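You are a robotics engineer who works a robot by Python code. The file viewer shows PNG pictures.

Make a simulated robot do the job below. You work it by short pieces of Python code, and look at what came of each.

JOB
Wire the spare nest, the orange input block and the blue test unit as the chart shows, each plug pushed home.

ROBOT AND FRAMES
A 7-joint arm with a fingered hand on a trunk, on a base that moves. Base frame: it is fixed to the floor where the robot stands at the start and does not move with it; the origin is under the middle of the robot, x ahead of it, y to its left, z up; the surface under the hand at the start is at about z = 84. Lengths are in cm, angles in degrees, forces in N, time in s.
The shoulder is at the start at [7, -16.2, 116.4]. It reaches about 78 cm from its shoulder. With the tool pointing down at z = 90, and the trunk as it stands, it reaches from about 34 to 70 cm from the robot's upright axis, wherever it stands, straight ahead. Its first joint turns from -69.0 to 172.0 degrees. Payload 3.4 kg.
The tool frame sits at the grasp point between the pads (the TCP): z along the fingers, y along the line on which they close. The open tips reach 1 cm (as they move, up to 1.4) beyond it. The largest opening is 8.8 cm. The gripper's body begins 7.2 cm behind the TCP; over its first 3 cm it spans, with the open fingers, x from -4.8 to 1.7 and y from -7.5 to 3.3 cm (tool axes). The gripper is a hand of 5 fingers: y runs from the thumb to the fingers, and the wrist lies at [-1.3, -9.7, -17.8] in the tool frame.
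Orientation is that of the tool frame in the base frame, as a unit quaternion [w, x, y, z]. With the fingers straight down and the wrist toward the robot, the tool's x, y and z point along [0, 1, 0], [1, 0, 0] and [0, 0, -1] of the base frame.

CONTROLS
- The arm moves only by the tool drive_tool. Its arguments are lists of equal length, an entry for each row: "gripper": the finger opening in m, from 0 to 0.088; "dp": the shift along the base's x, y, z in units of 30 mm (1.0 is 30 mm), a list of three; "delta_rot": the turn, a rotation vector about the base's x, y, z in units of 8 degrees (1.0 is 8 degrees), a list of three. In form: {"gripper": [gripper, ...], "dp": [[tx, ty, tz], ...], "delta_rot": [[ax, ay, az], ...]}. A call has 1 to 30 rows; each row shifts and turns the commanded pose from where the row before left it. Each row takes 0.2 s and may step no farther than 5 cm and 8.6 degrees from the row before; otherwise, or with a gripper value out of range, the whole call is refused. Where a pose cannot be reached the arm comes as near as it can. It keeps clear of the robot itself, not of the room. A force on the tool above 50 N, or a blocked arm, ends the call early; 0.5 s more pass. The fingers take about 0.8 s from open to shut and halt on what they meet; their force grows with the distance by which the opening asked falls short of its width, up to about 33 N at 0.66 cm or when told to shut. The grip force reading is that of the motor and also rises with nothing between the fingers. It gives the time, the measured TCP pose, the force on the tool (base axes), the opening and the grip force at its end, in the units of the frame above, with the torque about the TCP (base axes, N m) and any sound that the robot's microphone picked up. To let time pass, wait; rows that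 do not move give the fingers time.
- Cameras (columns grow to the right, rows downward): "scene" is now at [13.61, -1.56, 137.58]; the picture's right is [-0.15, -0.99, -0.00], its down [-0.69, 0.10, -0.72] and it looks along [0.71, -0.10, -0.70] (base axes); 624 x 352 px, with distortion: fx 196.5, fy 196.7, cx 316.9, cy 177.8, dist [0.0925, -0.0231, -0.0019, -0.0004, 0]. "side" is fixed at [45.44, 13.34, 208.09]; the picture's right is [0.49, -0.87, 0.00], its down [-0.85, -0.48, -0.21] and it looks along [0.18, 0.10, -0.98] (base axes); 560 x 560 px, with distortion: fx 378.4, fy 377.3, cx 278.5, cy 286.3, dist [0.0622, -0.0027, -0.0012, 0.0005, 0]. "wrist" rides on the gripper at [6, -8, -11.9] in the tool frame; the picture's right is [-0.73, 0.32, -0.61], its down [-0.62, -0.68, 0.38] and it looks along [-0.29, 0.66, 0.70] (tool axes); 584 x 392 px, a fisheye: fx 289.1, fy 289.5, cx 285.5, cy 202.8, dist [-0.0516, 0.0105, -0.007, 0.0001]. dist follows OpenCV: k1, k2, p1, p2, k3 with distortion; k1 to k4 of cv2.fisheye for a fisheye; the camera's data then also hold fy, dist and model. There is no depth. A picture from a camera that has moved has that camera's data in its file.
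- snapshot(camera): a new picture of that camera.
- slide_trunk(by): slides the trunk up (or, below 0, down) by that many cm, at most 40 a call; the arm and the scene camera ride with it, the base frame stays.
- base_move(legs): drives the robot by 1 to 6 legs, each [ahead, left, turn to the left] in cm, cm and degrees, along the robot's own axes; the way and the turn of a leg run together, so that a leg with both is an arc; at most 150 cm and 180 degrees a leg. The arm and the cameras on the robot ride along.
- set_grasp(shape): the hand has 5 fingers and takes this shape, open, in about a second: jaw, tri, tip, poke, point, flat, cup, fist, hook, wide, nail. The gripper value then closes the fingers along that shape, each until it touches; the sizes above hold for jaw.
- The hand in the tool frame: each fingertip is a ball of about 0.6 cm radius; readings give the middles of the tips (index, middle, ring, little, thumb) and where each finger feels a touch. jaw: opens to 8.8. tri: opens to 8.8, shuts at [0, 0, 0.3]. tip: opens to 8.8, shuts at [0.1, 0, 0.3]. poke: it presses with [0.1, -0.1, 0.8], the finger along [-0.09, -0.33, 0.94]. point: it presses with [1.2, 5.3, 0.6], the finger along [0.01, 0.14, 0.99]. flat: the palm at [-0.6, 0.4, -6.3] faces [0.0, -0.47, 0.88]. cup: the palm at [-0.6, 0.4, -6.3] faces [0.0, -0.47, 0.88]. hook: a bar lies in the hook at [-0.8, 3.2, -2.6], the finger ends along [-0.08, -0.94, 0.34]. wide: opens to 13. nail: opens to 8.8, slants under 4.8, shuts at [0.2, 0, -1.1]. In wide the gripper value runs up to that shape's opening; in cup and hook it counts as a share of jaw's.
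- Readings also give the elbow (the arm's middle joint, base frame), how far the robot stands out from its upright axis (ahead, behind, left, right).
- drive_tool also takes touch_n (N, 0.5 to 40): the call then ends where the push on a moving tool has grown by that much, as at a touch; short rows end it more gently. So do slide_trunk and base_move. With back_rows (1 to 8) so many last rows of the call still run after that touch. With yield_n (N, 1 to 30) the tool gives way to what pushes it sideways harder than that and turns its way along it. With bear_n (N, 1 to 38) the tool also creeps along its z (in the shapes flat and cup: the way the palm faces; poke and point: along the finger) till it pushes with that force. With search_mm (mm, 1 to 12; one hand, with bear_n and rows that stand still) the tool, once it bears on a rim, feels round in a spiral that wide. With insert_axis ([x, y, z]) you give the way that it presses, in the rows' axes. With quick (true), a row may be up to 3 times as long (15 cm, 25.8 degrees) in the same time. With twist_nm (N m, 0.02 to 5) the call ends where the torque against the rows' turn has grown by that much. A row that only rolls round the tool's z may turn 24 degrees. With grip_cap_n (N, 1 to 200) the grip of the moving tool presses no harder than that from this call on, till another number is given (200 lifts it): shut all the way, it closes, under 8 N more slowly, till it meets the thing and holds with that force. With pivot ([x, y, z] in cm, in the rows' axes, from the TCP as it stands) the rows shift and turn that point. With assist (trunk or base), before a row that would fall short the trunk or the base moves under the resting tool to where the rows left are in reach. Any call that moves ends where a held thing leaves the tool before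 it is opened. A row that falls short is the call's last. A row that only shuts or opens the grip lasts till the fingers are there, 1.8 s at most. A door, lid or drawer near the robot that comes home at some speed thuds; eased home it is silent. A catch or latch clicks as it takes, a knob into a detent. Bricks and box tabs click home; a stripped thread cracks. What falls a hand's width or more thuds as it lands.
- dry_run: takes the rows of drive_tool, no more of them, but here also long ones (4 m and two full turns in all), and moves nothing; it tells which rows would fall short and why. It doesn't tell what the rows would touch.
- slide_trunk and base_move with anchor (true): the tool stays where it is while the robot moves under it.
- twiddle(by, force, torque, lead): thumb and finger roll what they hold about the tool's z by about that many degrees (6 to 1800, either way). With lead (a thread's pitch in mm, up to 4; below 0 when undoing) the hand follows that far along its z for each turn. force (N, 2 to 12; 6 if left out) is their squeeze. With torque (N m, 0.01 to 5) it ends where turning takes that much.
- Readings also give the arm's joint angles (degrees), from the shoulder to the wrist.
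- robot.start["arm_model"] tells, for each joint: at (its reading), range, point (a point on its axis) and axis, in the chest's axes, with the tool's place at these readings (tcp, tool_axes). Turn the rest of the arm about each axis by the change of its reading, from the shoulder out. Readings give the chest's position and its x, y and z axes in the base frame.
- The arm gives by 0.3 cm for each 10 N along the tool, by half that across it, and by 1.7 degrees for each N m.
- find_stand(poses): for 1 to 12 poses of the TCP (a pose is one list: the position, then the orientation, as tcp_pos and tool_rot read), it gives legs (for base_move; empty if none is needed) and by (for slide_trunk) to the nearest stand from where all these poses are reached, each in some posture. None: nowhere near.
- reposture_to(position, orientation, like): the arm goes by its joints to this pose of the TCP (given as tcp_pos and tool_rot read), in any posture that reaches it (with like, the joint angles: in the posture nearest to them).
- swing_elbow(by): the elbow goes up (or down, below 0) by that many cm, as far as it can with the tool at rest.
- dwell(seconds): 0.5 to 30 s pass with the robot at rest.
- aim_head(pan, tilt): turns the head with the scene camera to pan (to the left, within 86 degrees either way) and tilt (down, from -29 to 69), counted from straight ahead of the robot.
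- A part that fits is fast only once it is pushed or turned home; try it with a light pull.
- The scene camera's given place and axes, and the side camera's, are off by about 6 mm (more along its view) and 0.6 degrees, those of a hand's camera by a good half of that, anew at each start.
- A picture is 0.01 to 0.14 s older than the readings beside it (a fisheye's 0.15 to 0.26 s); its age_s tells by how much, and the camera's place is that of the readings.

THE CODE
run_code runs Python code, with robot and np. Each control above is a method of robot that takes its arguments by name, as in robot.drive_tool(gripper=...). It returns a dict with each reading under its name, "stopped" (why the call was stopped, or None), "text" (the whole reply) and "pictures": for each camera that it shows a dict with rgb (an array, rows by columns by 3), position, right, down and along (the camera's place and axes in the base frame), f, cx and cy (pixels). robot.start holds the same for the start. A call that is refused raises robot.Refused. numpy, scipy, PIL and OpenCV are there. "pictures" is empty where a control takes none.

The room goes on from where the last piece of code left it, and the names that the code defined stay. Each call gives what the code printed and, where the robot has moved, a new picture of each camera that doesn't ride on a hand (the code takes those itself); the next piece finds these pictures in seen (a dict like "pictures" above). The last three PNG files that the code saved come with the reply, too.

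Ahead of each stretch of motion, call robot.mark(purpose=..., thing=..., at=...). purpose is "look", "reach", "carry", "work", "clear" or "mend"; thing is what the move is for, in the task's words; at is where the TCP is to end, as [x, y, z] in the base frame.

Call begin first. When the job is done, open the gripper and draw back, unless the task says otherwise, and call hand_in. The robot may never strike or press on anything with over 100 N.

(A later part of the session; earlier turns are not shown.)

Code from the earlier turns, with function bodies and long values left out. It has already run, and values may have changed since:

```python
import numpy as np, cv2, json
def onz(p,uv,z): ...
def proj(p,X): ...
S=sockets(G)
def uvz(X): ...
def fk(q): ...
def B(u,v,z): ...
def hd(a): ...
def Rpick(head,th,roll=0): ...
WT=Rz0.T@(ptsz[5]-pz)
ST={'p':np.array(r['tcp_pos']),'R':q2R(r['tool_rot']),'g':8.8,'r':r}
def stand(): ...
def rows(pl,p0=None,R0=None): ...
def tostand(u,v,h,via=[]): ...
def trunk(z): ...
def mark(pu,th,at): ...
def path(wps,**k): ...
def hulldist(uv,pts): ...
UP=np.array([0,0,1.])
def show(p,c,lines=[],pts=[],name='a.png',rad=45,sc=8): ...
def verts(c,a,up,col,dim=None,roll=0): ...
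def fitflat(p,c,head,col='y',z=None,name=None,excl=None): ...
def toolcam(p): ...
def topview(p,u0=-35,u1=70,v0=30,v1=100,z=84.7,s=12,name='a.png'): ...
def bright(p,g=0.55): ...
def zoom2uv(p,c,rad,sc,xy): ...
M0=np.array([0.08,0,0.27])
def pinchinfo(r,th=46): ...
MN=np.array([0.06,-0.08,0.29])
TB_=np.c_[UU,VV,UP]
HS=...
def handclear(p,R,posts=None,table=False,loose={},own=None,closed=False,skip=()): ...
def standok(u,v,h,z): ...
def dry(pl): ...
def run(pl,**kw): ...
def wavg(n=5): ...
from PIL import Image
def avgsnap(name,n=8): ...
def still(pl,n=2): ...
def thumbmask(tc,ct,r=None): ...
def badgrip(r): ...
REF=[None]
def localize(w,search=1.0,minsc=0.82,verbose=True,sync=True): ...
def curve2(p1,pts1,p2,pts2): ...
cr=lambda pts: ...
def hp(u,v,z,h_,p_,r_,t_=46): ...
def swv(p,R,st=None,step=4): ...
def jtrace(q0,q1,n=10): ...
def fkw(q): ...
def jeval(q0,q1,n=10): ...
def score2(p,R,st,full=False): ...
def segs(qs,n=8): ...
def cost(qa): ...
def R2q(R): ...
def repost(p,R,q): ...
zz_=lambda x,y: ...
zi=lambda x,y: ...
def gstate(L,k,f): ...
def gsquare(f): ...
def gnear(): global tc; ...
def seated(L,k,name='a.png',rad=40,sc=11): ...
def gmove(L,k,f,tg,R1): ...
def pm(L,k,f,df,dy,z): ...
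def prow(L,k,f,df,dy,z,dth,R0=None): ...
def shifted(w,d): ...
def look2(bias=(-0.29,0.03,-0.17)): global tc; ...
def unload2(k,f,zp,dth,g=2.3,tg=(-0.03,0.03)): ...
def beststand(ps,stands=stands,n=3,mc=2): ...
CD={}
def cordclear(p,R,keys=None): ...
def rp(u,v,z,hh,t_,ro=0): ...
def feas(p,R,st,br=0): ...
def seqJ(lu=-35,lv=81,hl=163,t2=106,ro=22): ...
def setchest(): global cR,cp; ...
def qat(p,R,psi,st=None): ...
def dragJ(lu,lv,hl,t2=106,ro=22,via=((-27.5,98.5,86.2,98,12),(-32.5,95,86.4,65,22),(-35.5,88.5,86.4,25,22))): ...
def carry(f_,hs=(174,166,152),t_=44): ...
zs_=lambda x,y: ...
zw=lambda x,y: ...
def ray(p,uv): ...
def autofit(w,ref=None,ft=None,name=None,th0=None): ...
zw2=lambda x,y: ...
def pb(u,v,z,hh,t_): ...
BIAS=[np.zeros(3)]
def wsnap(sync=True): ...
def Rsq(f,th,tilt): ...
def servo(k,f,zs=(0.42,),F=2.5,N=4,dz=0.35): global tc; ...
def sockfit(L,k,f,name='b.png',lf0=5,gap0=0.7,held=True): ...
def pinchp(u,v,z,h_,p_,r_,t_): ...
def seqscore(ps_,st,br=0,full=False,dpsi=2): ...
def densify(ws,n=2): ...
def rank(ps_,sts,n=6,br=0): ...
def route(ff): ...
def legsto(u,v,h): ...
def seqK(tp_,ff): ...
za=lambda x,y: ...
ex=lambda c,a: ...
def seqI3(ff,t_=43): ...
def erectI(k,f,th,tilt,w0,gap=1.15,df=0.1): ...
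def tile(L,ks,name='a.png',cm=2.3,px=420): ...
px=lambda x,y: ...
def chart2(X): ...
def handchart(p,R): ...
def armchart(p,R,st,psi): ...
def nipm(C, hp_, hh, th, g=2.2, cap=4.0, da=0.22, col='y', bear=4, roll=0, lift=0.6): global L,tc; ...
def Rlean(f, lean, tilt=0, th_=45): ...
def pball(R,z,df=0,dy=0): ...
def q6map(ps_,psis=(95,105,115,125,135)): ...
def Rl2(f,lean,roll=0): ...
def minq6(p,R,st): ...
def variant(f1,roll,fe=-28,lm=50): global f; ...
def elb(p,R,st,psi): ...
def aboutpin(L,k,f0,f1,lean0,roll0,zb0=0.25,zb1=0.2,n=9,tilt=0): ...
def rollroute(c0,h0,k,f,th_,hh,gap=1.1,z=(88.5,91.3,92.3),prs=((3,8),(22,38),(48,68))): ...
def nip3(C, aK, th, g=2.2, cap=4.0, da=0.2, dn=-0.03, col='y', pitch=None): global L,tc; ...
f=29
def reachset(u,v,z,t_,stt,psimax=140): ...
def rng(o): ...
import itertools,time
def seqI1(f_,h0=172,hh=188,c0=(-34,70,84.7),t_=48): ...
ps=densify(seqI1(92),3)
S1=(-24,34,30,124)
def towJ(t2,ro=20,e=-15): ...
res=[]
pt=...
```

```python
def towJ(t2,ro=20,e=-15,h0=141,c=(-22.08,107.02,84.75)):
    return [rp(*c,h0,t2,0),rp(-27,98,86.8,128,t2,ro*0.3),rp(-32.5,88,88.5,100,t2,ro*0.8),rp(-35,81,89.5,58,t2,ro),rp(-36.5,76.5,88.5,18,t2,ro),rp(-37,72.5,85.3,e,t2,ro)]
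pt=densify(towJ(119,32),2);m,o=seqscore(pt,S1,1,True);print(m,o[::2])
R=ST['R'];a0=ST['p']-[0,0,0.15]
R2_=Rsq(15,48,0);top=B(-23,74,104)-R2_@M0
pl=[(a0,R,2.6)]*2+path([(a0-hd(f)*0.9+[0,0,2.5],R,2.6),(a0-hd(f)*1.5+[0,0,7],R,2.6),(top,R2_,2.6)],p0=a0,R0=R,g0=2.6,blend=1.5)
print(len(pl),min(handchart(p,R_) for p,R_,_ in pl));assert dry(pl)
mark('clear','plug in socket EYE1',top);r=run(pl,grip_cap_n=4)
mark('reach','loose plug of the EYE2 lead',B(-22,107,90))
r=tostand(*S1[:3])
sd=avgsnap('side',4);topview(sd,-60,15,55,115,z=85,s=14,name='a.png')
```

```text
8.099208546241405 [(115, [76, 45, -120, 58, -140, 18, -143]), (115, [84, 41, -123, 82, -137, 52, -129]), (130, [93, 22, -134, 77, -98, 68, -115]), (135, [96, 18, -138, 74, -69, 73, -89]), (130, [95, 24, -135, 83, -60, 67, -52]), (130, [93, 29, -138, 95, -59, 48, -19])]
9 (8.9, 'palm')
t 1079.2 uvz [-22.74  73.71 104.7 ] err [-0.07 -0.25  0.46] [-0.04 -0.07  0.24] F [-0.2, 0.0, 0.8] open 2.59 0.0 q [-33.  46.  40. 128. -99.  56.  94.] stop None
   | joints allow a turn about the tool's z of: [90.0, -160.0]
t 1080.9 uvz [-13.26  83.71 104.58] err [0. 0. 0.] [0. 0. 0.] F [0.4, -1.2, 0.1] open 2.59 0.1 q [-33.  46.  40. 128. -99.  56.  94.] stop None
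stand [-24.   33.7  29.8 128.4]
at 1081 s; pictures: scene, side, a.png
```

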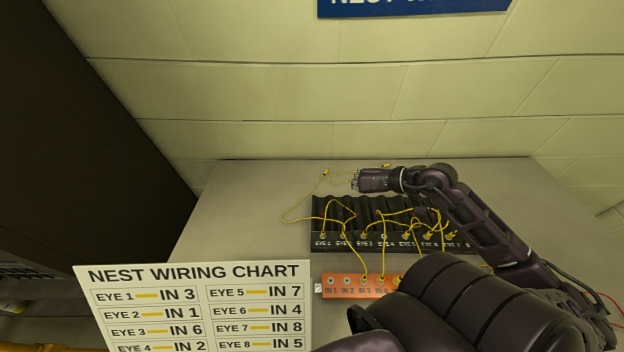

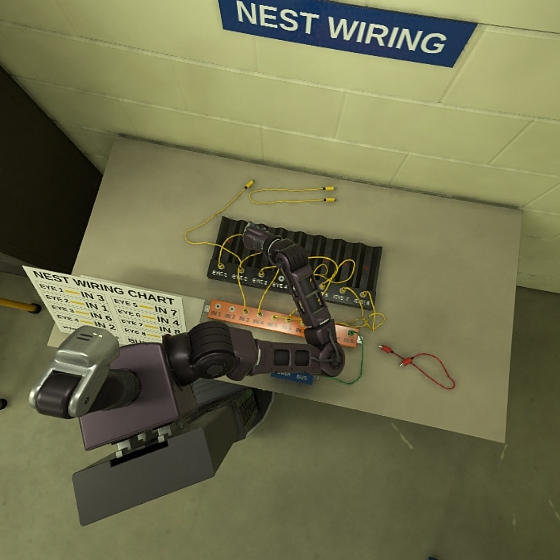

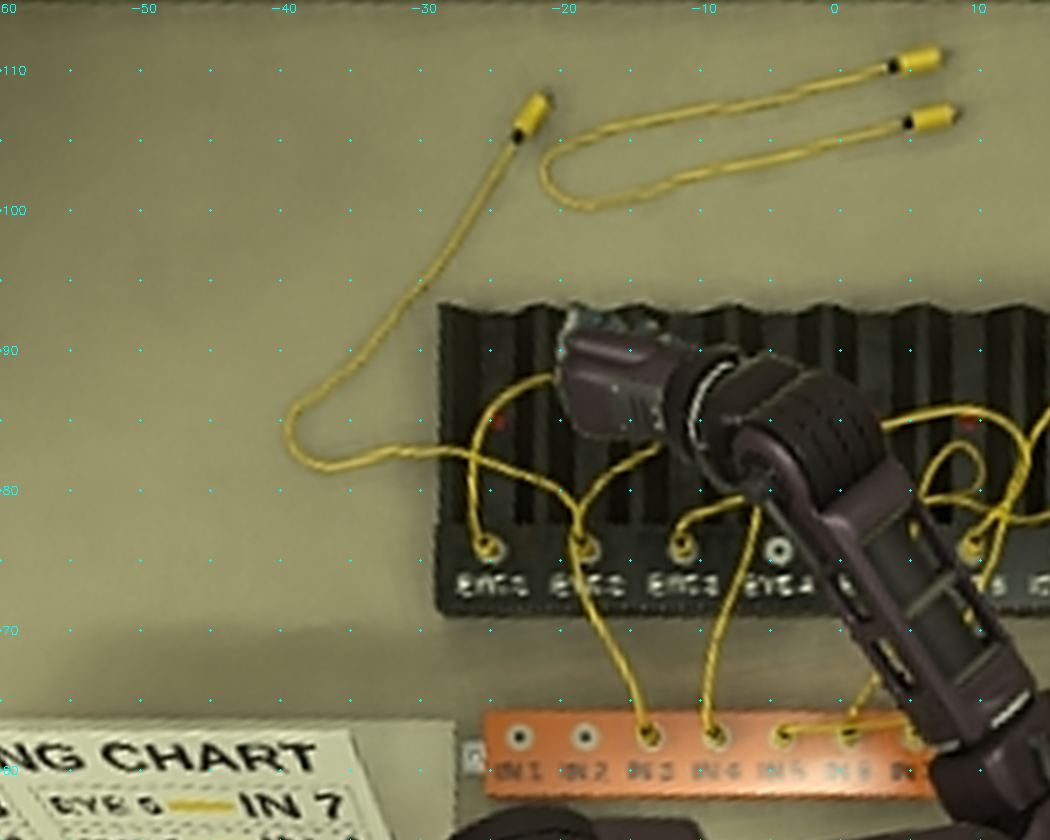

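```python
sc_=avgsnap('scene',5);show(bright(sc_,0.8),B(-20,80,90),name='b.png',rad=45,sc=10)
st=stand();S1=st[:3]+(124,)
t2=119;R=Rpick(141,t2);CJ=B(-22.08,107.02,84.65);ph=CJ-R@MN-R@np.array([0,0.5,4.0])+[0,0,1]
print(feas(ph,R,S1,1)[-9:])
q0=ST['r']['joint angles'];q1=[x[1] for x in feas(ph,R,st,1) if x[0]>=114][0];print(q1)
jtrace(q0,q1)
```

```text
[(90, [65, 53, -88, 72, -140, 35, -163]), (95, [70, 53, -96, 72, -140, 33, -159]), (100, [74, 52, -103, 72, -140, 31, -155]), (105, [78, 51, -111, 72, -140, 29, -150]), (110, [82, 50, -118, 72, -141, 27, -145]), (115, [86, 49, -125, 72, -142, 25, -139]), (119, [89, 47, -131, 72, -144, 23, -133]), (125, [92, 45, -138, 72, -146, 21, -126]), (130, [94, 43, -144, 72, -149, 20, -119])]
[77, 46, -121, 64, -148, 22, -135]
0.0 tcp [-13.  84. 105.] wrist [ -1.  73. 118.] elbow [ 11.  52. 110.] chart 20 hand (15.3, 'itip/8')
0.1 tcp [-18.  86. 102.] wrist [ -5.  76. 114.] elbow [  9.  55. 108.] chart 19 hand (12.4, 'imcp/8')
0.2 tcp [-23.  88.  99.] wrist [-10.  78. 110.] elbow [  6.  58. 107.] chart 18 hand (9.9, 'imcp/17')
0.3 tcp [-29.  89.  97.] wrist [-15.  80. 108.] elbow [  4.  61. 107.] chart 18 hand (7.5, 'ipip/3')
0.4 tcp [-34.  89.  95.] wrist [-19.  81. 106.] elbow [  1.  64. 107.] chart 18 hand (5.6, 'imcp/3')
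0.5 tcp [-38.  88.  93.] wrist [-23.  82. 104.] elbow [ -1.  67. 108.] chart 18 hand (5.0, 'ipip/5')
0.6 tcp [-40.  88.  90.] wrist [-25.  82. 103.] elbow [ -3.  70. 110.] chart 18 hand (3.3, 'idip/5')
0.7 tcp [-39.  89.  87.] wrist [-26.  84. 102.] elbow [ -4.  73. 112.] chart 19 hand (1.2, 'itip/5')
0.8 tcp [-35.  93.  85.] wrist [-25.  86. 102.] elbow [ -6.  75. 115.] chart 21 hand (-0.1, 'itip/5')
0.9 tcp [-30.  98.  85.] wrist [-23.  90. 103.] elbow [ -7.  76. 118.] chart 22 hand (0.4, 'ttip/5')
1.0 tcp [-22. 105.  89.] wrist [-20.  93. 105.] elbow [ -7.  77. 122.] chart 23 hand (4.1, 'itip/5')
at 1081 s; pictures: b.png
```

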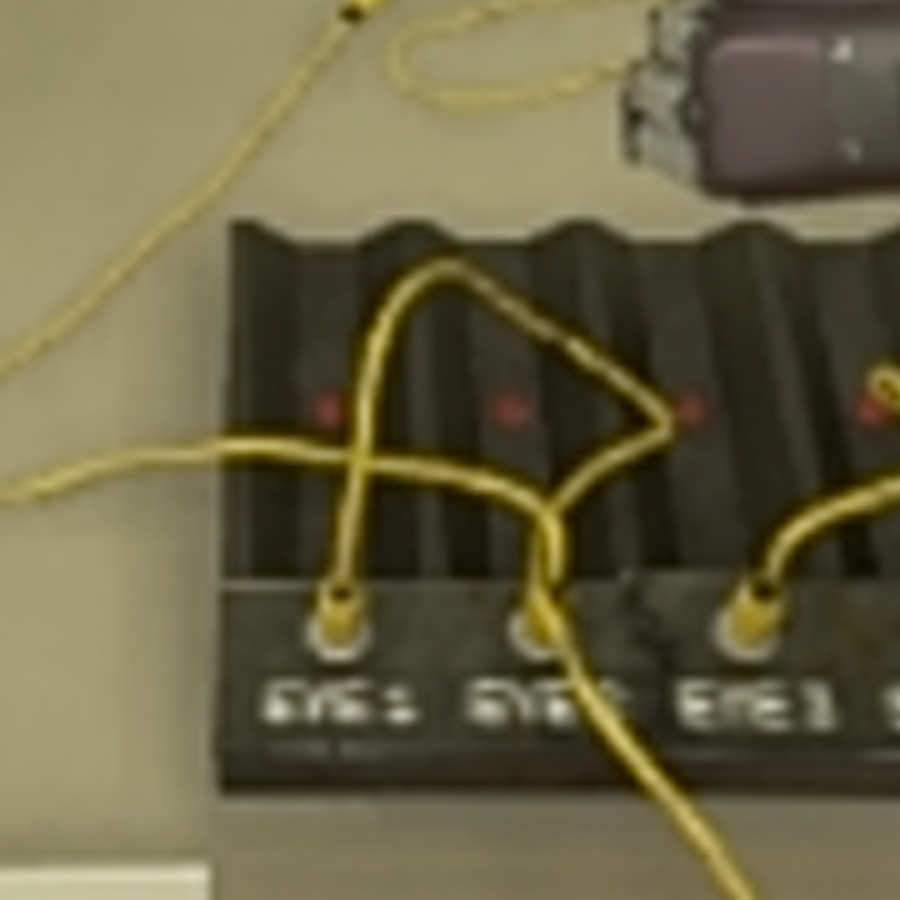

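```python
p1=[proj(sd,B(u,v,85))[0] for u,v in ((-26,77.5),(-26.4,80.5),(-25.8,84),(-24,86.5),(-21,88))]
pts=[zoom2uv(sc_,B(-20,80,90),45,10,q) for q in ((342,590),(352,520),(362,440),(378,340),(410,280),(450,262),(540,320),(670,420))]
KK=curve2(sd,p1,sc_,pts);print(KK)
CD['K1']=np.r_[[[-24.5,75.2,91]],KK[:,:3],[[-16,86,90],[-12.5,83,88]]]
def jmin(q0,q1,n=20):
    cp=np.array(ST['r']['chest position']);cR=np.array(ST['r']['chest axes']).T;m=(99,);cc=[];ch=99;lo=200
    for s in np.linspace(0,1,n+1):
        q=np.array(q0)*(1-s)+np.array(q1)*s;p,R,pts,_=fk(q);p=cp+cR@p;R=cR@R;pts=cp+pts@cR.T
        X=np.r_[np.linspace(pts[3],pts[5],8),np.linspace(pts[1],pts[3],8)]@TB_;Y=(p+HS[:,:3]@R.T)@TB_
        m=min(m,handclear(p,R,table=True));cc+=cordclear(p,R);ch=min(ch,chart2(X).min()-6,handchart(p,R)[0]);lo=min(lo,X[:,2].min())
    return m,cc[:3],round(ch,1),round(lo),Y[:,1].max().round()
for (u,v,z) in ((-21,100,97),(-21,100,100),(-20,98,103),(-20,101,104)):
    p_=B(u,v,z)-R@MN
    for psi,q1 in feas(p_,R,st,1):
        if psi in (100,110,119,120): print((u,v,z),psi,q1,jmin(q0,q1))
```

```text
[[-24.   75.2  94.4   0. ]
 [-23.5  77.   98.    0.1]
 [-22.8  79.8  99.    0.4]
 [-22.   83.3  95.1   0. ]
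 [-19.6  85.4  92.9   0.1]]
(-21, 100, 97) 100 [82, 63, -109, 94, -147, 40, -145] ((8.8, 'ttip/3'), [], np.float64(16.9), 108, np.float64(102.0))
(-21, 100, 97) 110 [94, 60, -127, 94, -149, 36, -134] ((8.1, 'ttip/3'), [], np.float64(15.2), 108, np.float64(102.0))
(-21, 100, 97) 119 [103, 55, -142, 94, -153, 32, -122] ((7.4, 'ttip/3'), [], np.float64(13.4), 107, np.float64(102.0))
(-21, 100, 100) 100 [89, 64, -113, 97, -142, 42, -147] ((11.4, 'ttip/3'), [], np.float64(16.8), 108, np.float64(102.0))
(-21, 100, 100) 110 [102, 61, -131, 97, -144, 37, -137] ((11.4, 'ttip/3'), [], np.float64(15.4), 108, np.float64(102.0))
(-20, 98, 103) 100 [100, 68, -121, 105, -140, 45, -147] ((14.2, 'imcp/17'), [], np.float64(16.6), 109, np.float64(100.0))
(-20, 98, 103) 110 [113, 63, -140, 105, -142, 39, -137] ((13.9, 'imcp/17'), [], np.float64(14.8), 108, np.float64(100.0))
(-20, 101, 104) 100 [100, 66, -120, 97, -134, 41, -154] ((12.4, 'lpip/4'), [], np.float64(17.4), 108, np.float64(103.0))
(-20, 101, 104) 110 [112, 61, -138, 97, -135, 36, -145] ((12.4, 'lpip/4'), [], np.float64(15.6), 108, np.float64(103.0))
at 1081 s; pictures: none, as the robot has not moved
```

```python
p_=B(-21,101,99.5)-R@MN;q1=[x[1] for x in feas(p_,R,st,1) if x[0]>=109][0];print(q1,jmin(q0,q1))
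r=repost(p_,R,q1);r=trunk(124.2)
ph=CJ-R@MN-R@np.array([0,0.5,3.5]);pl=still(path([(ph,R,2.3)],v=3),1);assert dry(pl)
r=run(pl);REF[0]=None;BIAS[0]=np.zeros(3)
L=localize(wavg(4),minsc=0.7);tc=toolcam(L)
C,h,e=fitflat(L,CJ,-33.4,name='a.png',excl=lambda ct:thumbmask(tc,ct));print(uvz(C),h,e)
Image.fromarray(cv2.resize(bright(L,0.8)['rgb'],None,fx=2,fy=2,interpolation=cv2.INTER_CUBIC)).save('c.png')
```

```text
[100, 60, -130, 93, -143, 35, -139] ((10.6, 'ttip/3'), [], np.float64(15.7), 108, np.float64(103.0))
t 1085.7 uvz [-21.21 101.13  99.76] err [0. 0. 0.] [0. 0. 0.] F [0.3, -0.5, -0.3] open 2.59 0.0 q [  95.   61. -123.   94. -143.   38. -142.] stop None
t 1087.0 uvz [-21.16 101.05  95.58] err [0. 0. 0.] [0. 0. 0.] F [0.0, 0.6, -0.5] open 2.59 0.2 q [  99.   60. -128.   94. -143.   36. -140.] stop None
t 1089.2 uvz [-22.93 105.28  87.82] err [-0.1   0.03 -0.17] [0.34 0.27 0.01] F [0.3, -0.7, 0.0] open 2.33 0.1 q [  84.   49. -124.   71. -144.   24. -138.] stop None
   | joints allow a turn about the tool's z of: [110.0, -10.0]
no rings
[-21.92 106.46  84.65] -35.996736347489694 0.4686459983314677
at 1089 s; pictures: scene, side, a.png, c.png
```

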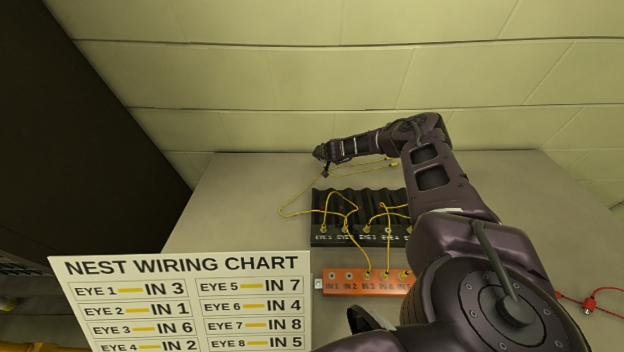

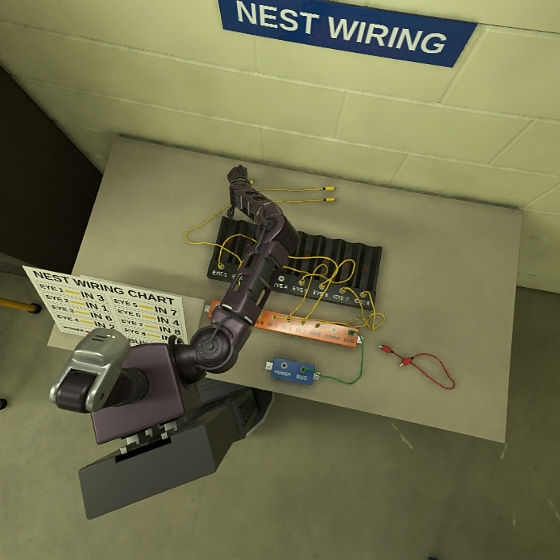

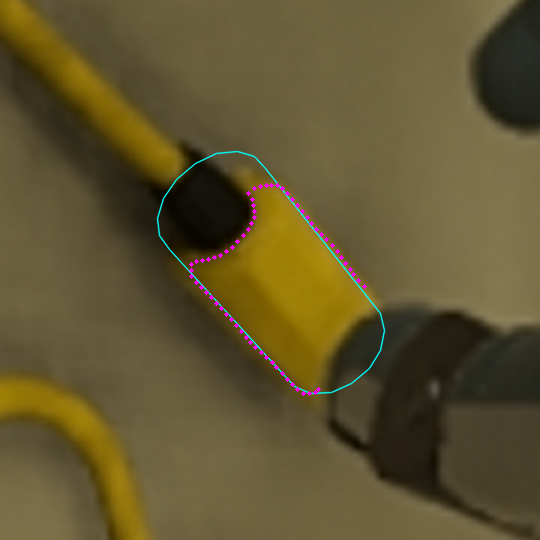

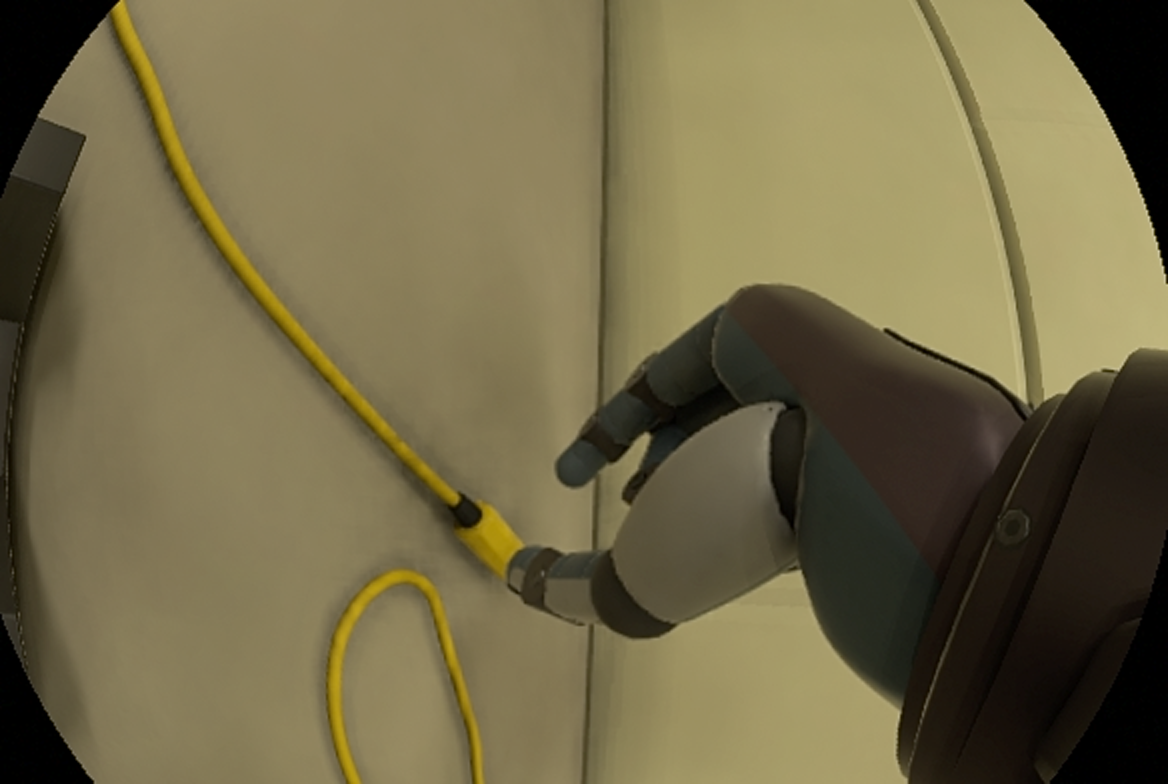

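```python
e1=onz(L,zoom2uv(L,C,45,6,(180,172)),84.5)[0];print(uvz(e1),uvz(e1+hd(-34)*2.35))
C1=e1+hd(-34)*2.35;C1[2]=84.65;Cn=C+hd(h)*((C1-C)@hd(h));print(uvz(Cn))
V=proj(L,verts(Cn,hd(-35),UP,'y'));show(bright(L,0.8),Cn,[hulldist(V,np.zeros((1,2)))[1]],[proj(L,[Cn-hd(-35)*2.35,Cn-hd(-35)*1.35])],'a.png',rad=40,sc=10)
ws=towJ(119,32,c=tuple(uvz(Cn)[:2])+(84.75,))
pl=path([q+(0,) for q in ws],blend=2.5,v=3.2,w=8);print(len(pl),robot.dry_run(**rows(pl))['text'][:300])
print([(i,cordclear(p,R_)) for i,(p,R_,_) in enumerate(pl) if cordclear(p,R_)],min(handclear(p,R_,closed=True,table=True) for p,R_,_ in pl[4:]))
```

```text
[-23.   105.03  84.5 ] [-21.69 106.98  84.5 ]
[-21.59 106.91  84.65]
25 every row is in reach
fingertips at the last pose, as now bent (base frame): [[58.3, 55.1, 84.3], [59.7, 54.8, 88.7], [58.9, 54.3, 90.0], [58.4, 53.8, 90.9], [58.2, 58.1, 86.2]]
[] (-0.0, 'itip/5')
at 1089 s; pictures: scene, side, a.png
```

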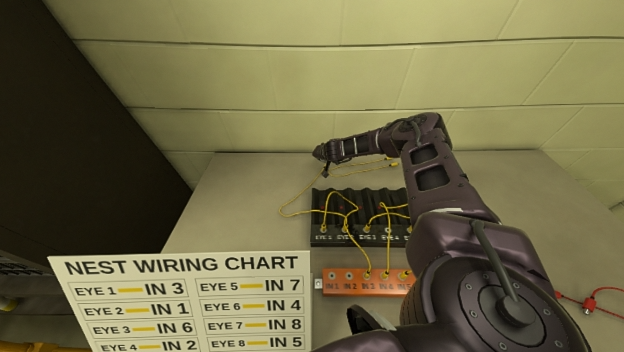

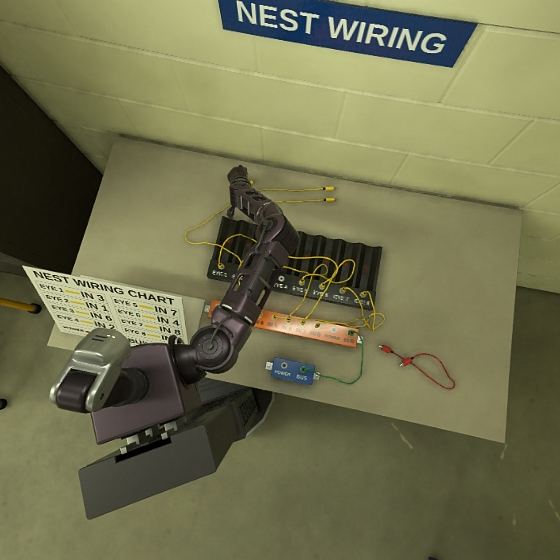

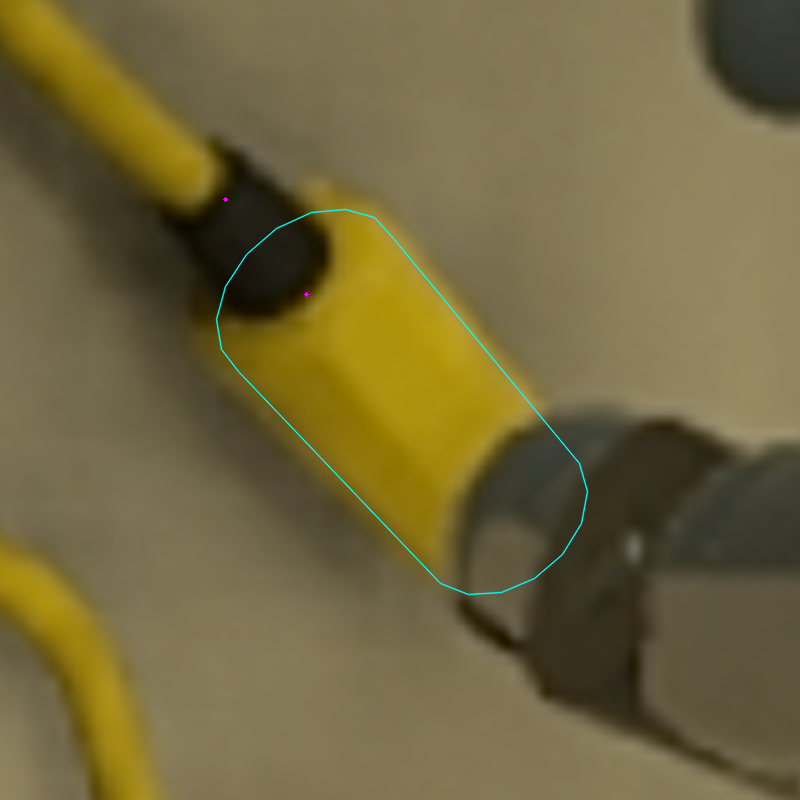

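```python
C=B(-21.76,106.68,84.65);th=119;R=Rpick(142,th);g=2.2
pp=C-R@MN;pp[2]+=0.08
r=run(still(path([(pp+[0,0,0.9]-R@np.array([0,0,0.4]),R,g),(pp+[0,0,0.45],R,g)],v=1.5),1),touch_n=3)
L=localize(wavg(3),verbose=False);tc=toolcam(L);ft=np.array(ST['r']['fingertips'])
V=proj(L,verts(C,hd(-35),UP,'y'));show(bright(L,0.8),C,[hulldist(V,np.zeros((1,2)))[1]],[proj(L,[C-hd(-35)*2.35,C-hd(-35)*1.35]),proj(tc,ft[[0,4]])],'a.png',rad=45,sc=10)
print(uvz(L['t']+L['Rt']@MN),uvz(C))
```

```text
t 1091.0 uvz [-21.96 106.69  85.36] err [ 0.    0.08 -0.1 ] [0.41 0.09 0.01] F [0.0, 0.4, 0.4] open 2.16 0.0 q [  79.   46. -124.   62. -144.   17. -138.] stop None
   | joints allow a turn about the tool's z of: [20.0, 0.0]
no rings
[-21.82 106.68  85.05] [-21.76 106.68  84.65]
at 1091 s; pictures: scene, side, a.png
```

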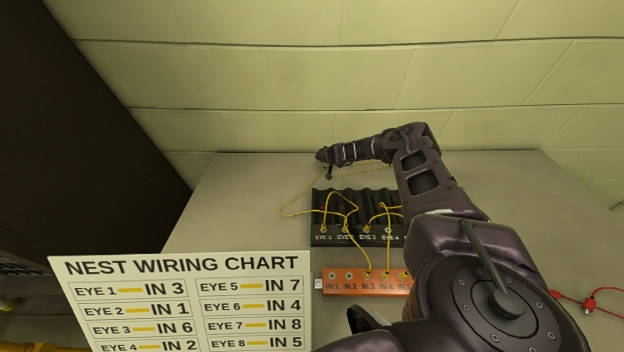

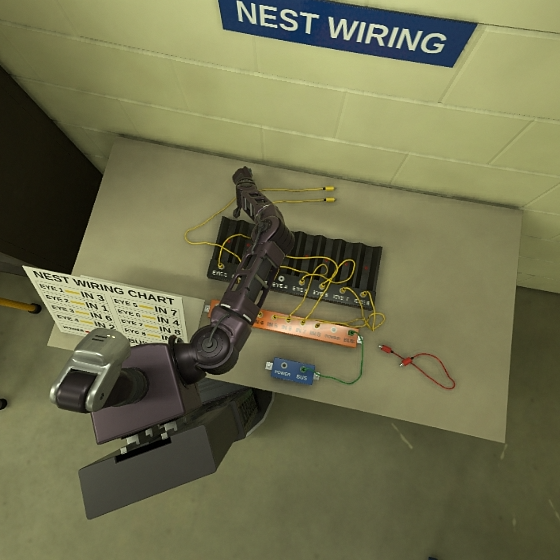

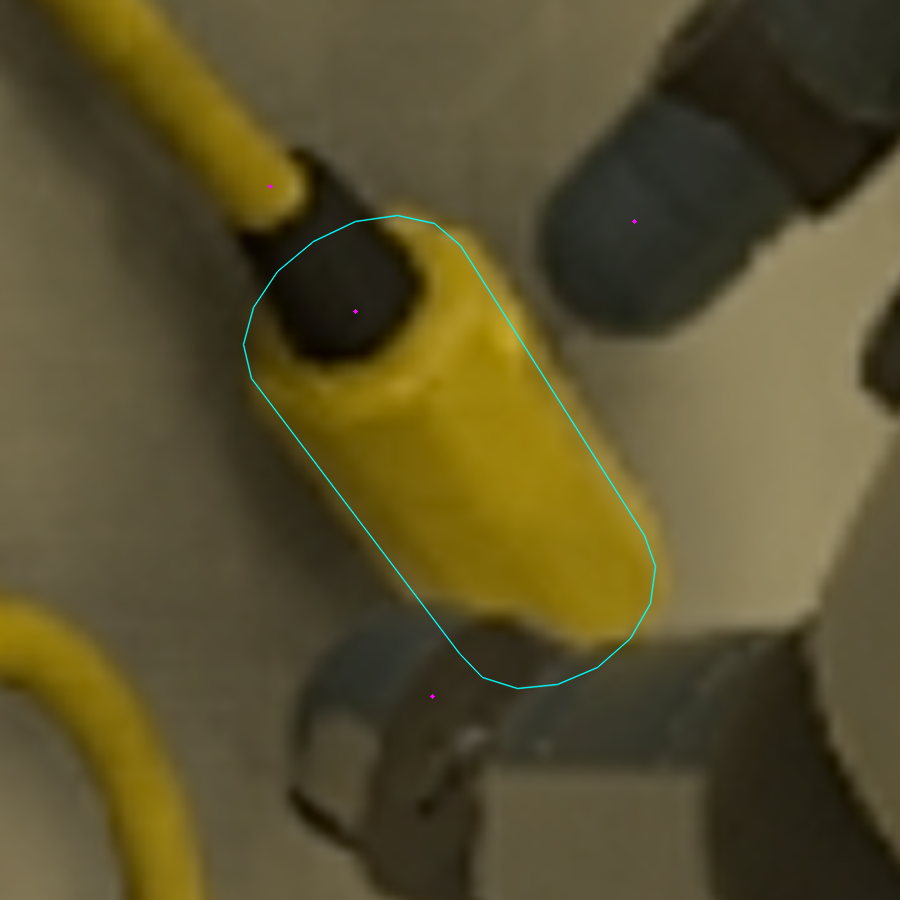

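```python
p1=ST['p']-[0,0,0.3]
r=run([(p1,R,g)]*2+[(p1,R,0)]*3,bear_n=2.5,insert_axis=[0,0,-1],grip_cap_n=4.2);pinchinfo(r,th)
L=localize(wavg(3),verbose=False);tc=toolcam(L);show(bright(tc,0.8),M0,[],[],'a.png',rad=50,sc=9)
ws=[(ST['p']+[0,0,0.8],ST['R'])]+towJ(119,32)[1:-1]+[rp(-37,73.5,86.5,-8,119,27),rp(-37,72.3,85.55,-16,119,22)]
pl=still(path([q+(0,) for q in ws],blend=2.5,v=3.2,w=8),1);print(len(pl),dry(pl),badgrip(r))
```

```text
t 1093.0 uvz [-22.02 106.56  85.03] err [-0.14  0.1  -0.13] [-0.03  0.28  0.01] F [0.2, 1.5, 3.9] open 0.46 4.4 q [  79.   45. -124.   60. -143.   17. -139.] stop None
   | mean force: [0.21, 0.68, 2.91]
   | touch: [[0.1, 0.92, 0.74], -, -, -, [0.0, -0.79, 0.31]]
   | joints allow a turn about the tool's z of: [20.0, 0.0]
   index centre f 0.02 y 1.03 a -0.05 contact-centre f 0.41 y -0.11 a -0.16
   thumb centre f 0.07 y -1.21 a -0.08 contact-centre f -0.07 y 0.42 a -0.01
no rings
25 True False
at 1093 s; pictures: scene, side, a.png
```

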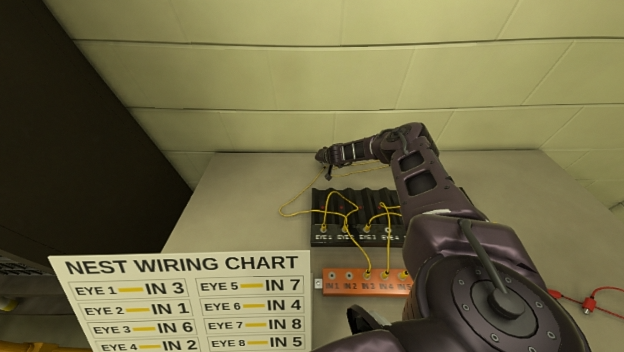

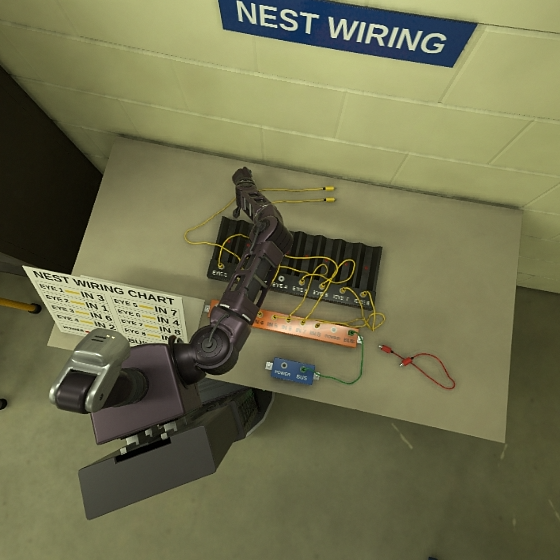

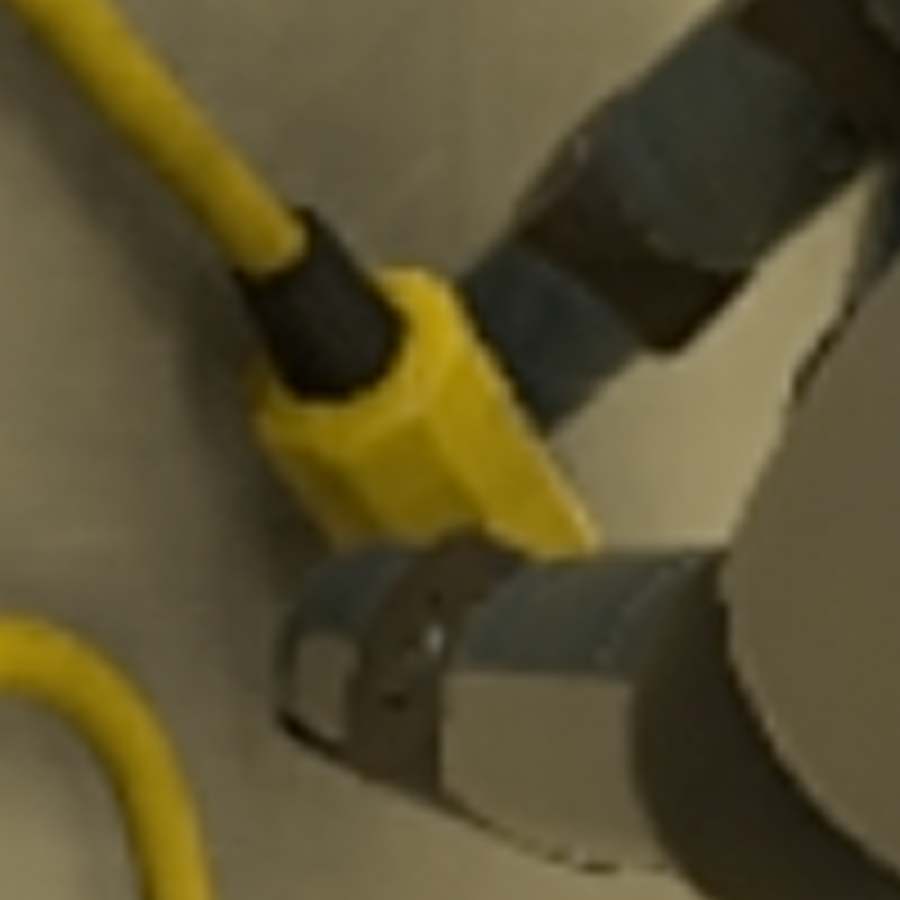

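```python
mark('carry','yellow plug of the EYE2 lead, to the front of the nest',pl[-1][0])
r=run([(ST['p']+[0,0,0.7],ST['R'],0)]*2,grip_cap_n=4.2);pinchinfo(r,th)
if not badgrip(r):
    pl=still(path([q+(0,) for q in ws[1:]],blend=2.5,v=3.2,w=8),1);assert dry(pl)
    r=run(pl,grip_cap_n=4.2);pinchinfo(r,th)
L=localize(wavg(3),verbose=False);tc=toolcam(L);Image.fromarray(cv2.resize(bright(L,0.8)['rgb'],None,fx=2,fy=2,interpolation=cv2.INTER_CUBIC)).save('c.png')
sd=avgsnap('side',4);topview(sd,-60,15,55,115,z=85,s=14,name='a.png')
```

```text
t 1093.7 uvz [-22.01 106.4   85.67] err [-0.15 -0.05 -0.06] [-0.01  0.11  0.1 ] F [0.0, -0.5, -0.2] open 0.71 3.3 q [  80.   46. -125.   62. -142.   17. -139.] stop None
   | touch: [[-0.04, 0.67, 0.38], -, -, -, [0.07, -0.81, 0.31]]
   | joints allow a turn about the tool's z of: [20.0, 0.0]
   index centre f 0.02 y 1.03 a -0.05 contact-centre f 0.02 y -0.36 a -0.10
   thumb centre f -0.07 y -1.23 a -0.08 contact-centre f 0.10 y 0.42 a 0.05
t 1098.9 uvz [-36.58  72.34  85.74] err [ 0.07 -0.21 -0.04] [-0.32  0.07 -0.18] F [-1.0, 0.2, -0.4] open 0.83 2.4 q [  90.   27. -130.   90.  -59.   63.  -13.] stop None
   | touch: [[0.02, 0.52, 0.41], -, -, -, [-0.05, -0.81, 0.34]]
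   | joints allow a turn about the tool's z of: [360.0, -100.0]
   index centre f 0.13 y 0.88 a 0.02 contact-centre f -0.03 y -0.36 a -0.14
   thumb centre f -0.08 y -1.36 a 0.01 contact-centre f 0.07 y 0.55 a -0.16
no rings
at 1099 s; pictures: scene, side, c.png, a.png
```

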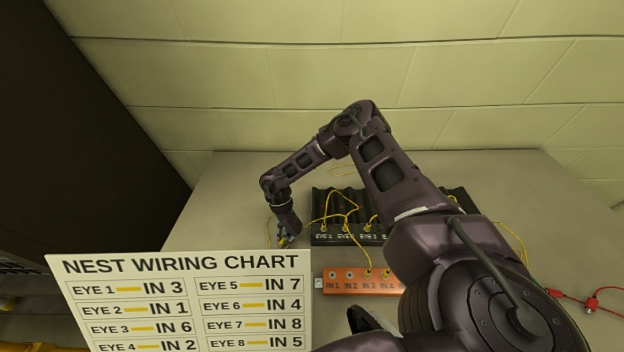

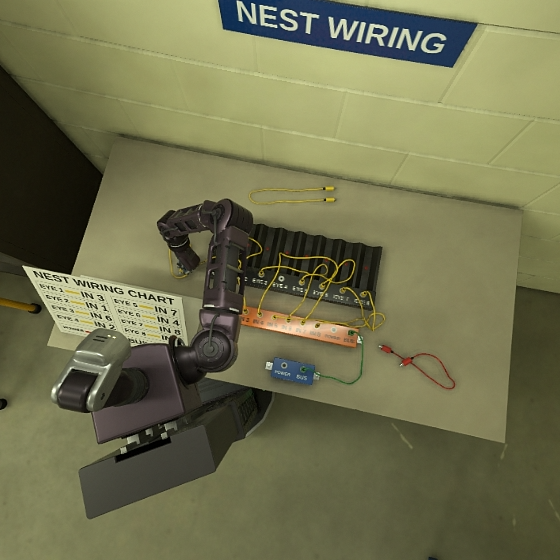

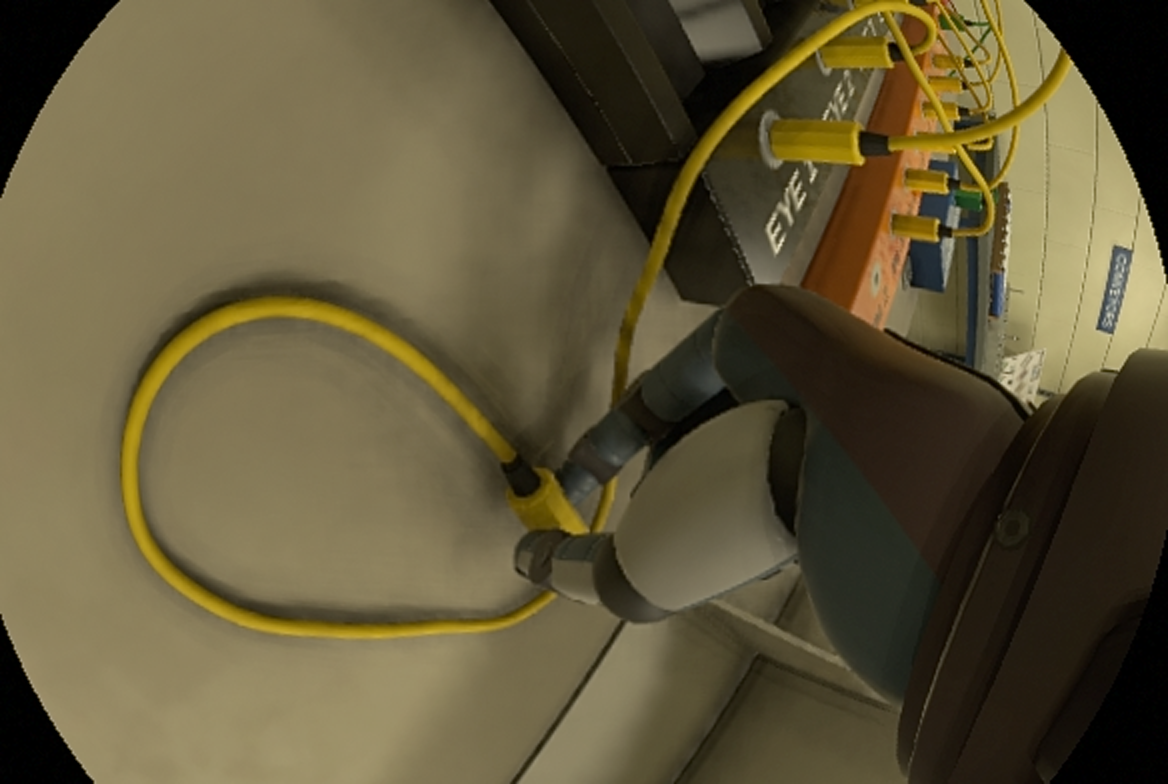

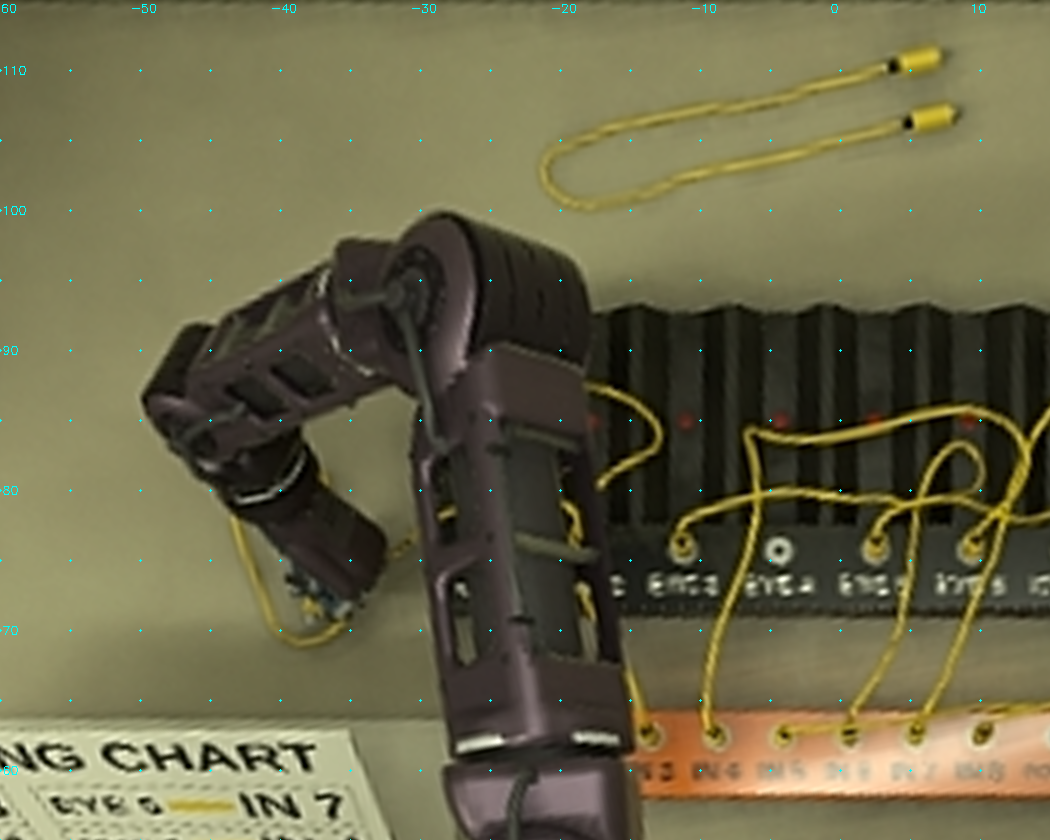

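```python
ws=[rp(-38,74,86,-26,119,20),rp(-38.8,75.3,85.3,-35,119,14)]
pl=path([q+(0,) for q in ws],blend=1,v=2.2,w=7);pe,Re=ws[-1]
up=[(pe,Re,2.3)]*2+path([(pe+[0,0,2.5],Re,2.3),rp(-38.5,77,93,-15,112,15)+(2.6,)],p0=pe,R0=Re,g0=2.3,blend=1.5)
print(min(handchart(p,R_) for p,R_,_ in pl+up),[(i,cordclear(p,R_,['K1','K'])) for i,(p,R_,_) in enumerate(pl+up) if cordclear(p,R_,['K1','K'])]);assert dry(pl+up)
mark('carry','yellow plug of the EYE2 lead, to the front of the nest',pe);r=run(pl+[pl[-1]],grip_cap_n=4.2,touch_n=4)
mark('clear','yellow plug of the EYE2 lead',up[-1][0]);r=run(up)
L=localize(wavg(3),minsc=0.7);tc=toolcam(L);Image.fromarray(cv2.resize(bright(L,0.8)['rgb'],None,fx=2,fy=2,interpolation=cv2.INTER_CUBIC)).save('c.png')
topview(L,-52,-20,62,92,z=84.5,s=25,name='a.png')
```

```text
(9.0, 'itip') []
t 1101.0 uvz [-38.57  75.27  85.33] err [ 0.   -0.06 -0.22] [ 0.13  0.34 -0.1 ] F [-0.9, -0.3, -0.5] open 0.83 3.2 q [  86.   24. -128.   76.  -48.   69.   -6.] stop None
   | touch: [[0.01, 0.6, 0.38], -, -, -, [-0.01, -0.79, 0.36]]
   | joints allow a turn about the tool's z of: [360.0, -120.0]
t 1103.8 uvz [-38.13  77.03  93.17] err [ 0.08 -0.19 -0.09] [-0.26  0.19 -0.3 ] F [-0.2, -0.9, 0.2] open 2.28 0.1 q [  99.   22. -129.   83.  -54.   79.  -10.] stop None
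   | joints allow a turn about the tool's z of: [40.0, -230.0]
rings ['E4'] letters 0 shift uvz [ 0.02  0.19 -0.21] rot [0.14 0.01 0.13] rms px 0.10
at 1104 s; pictures: scene, side, c.png, a.png
```

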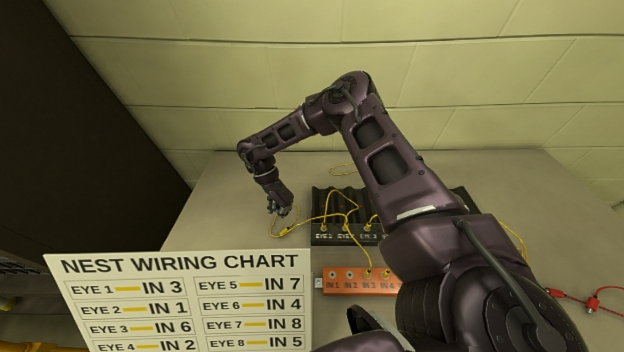

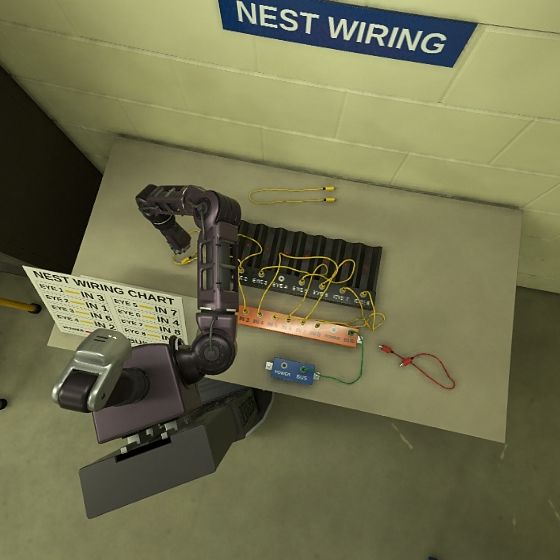

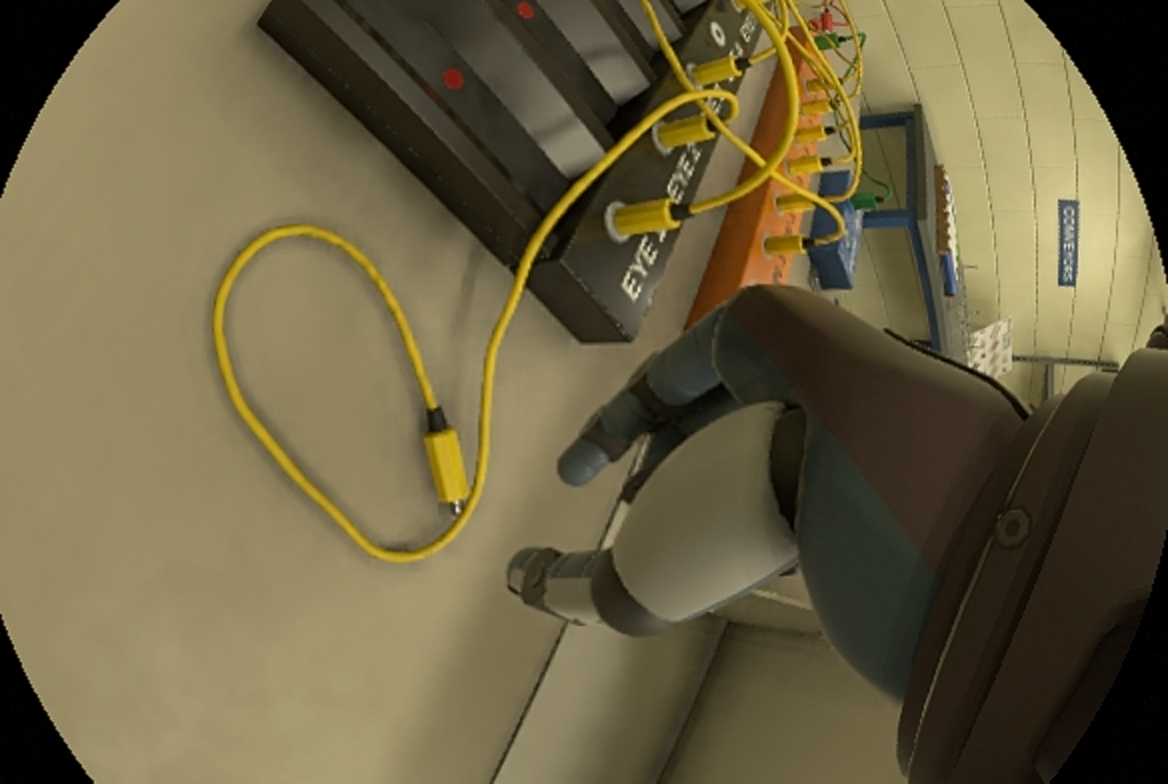

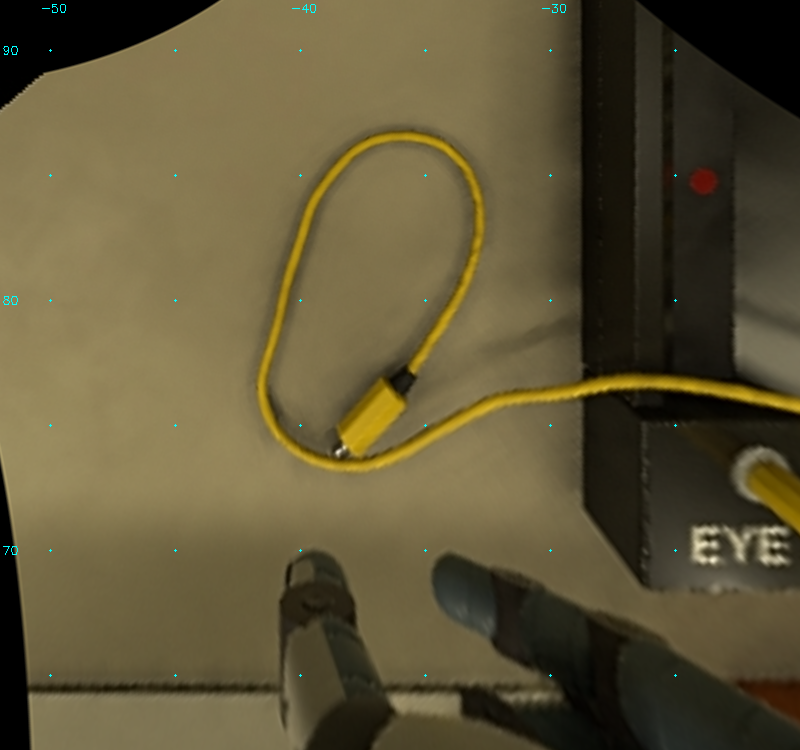

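```python
sc_=avgsnap('scene',6);sd=avgsnap('side',6);L=localize(wavg(5),minsc=0.7);tc=toolcam(L)
show(bright(sc_,0.9),B(-34,77,86),name='a.png',rad=32,sc=14)
topview(sd,-52,-20,62,92,z=84.5,s=25,name='b.png')
C,h,e=fitflat(L,B(-37.1,75.3,84.65),142,name='c.png');print(uvz(C),h,e,uvz(L['position']))
```

```text
rings ['E4'] letters 0 shift uvz [ 0.02  0.19 -0.21] rot [0.14 0.01 0.13] rms px 0.10
[-37.26  75.35  84.65] 138.2017696287114 0.19901656741022666 [-40.86  88.28 103.35]
at 1104 s; pictures: a.png, b.png, c.png
```

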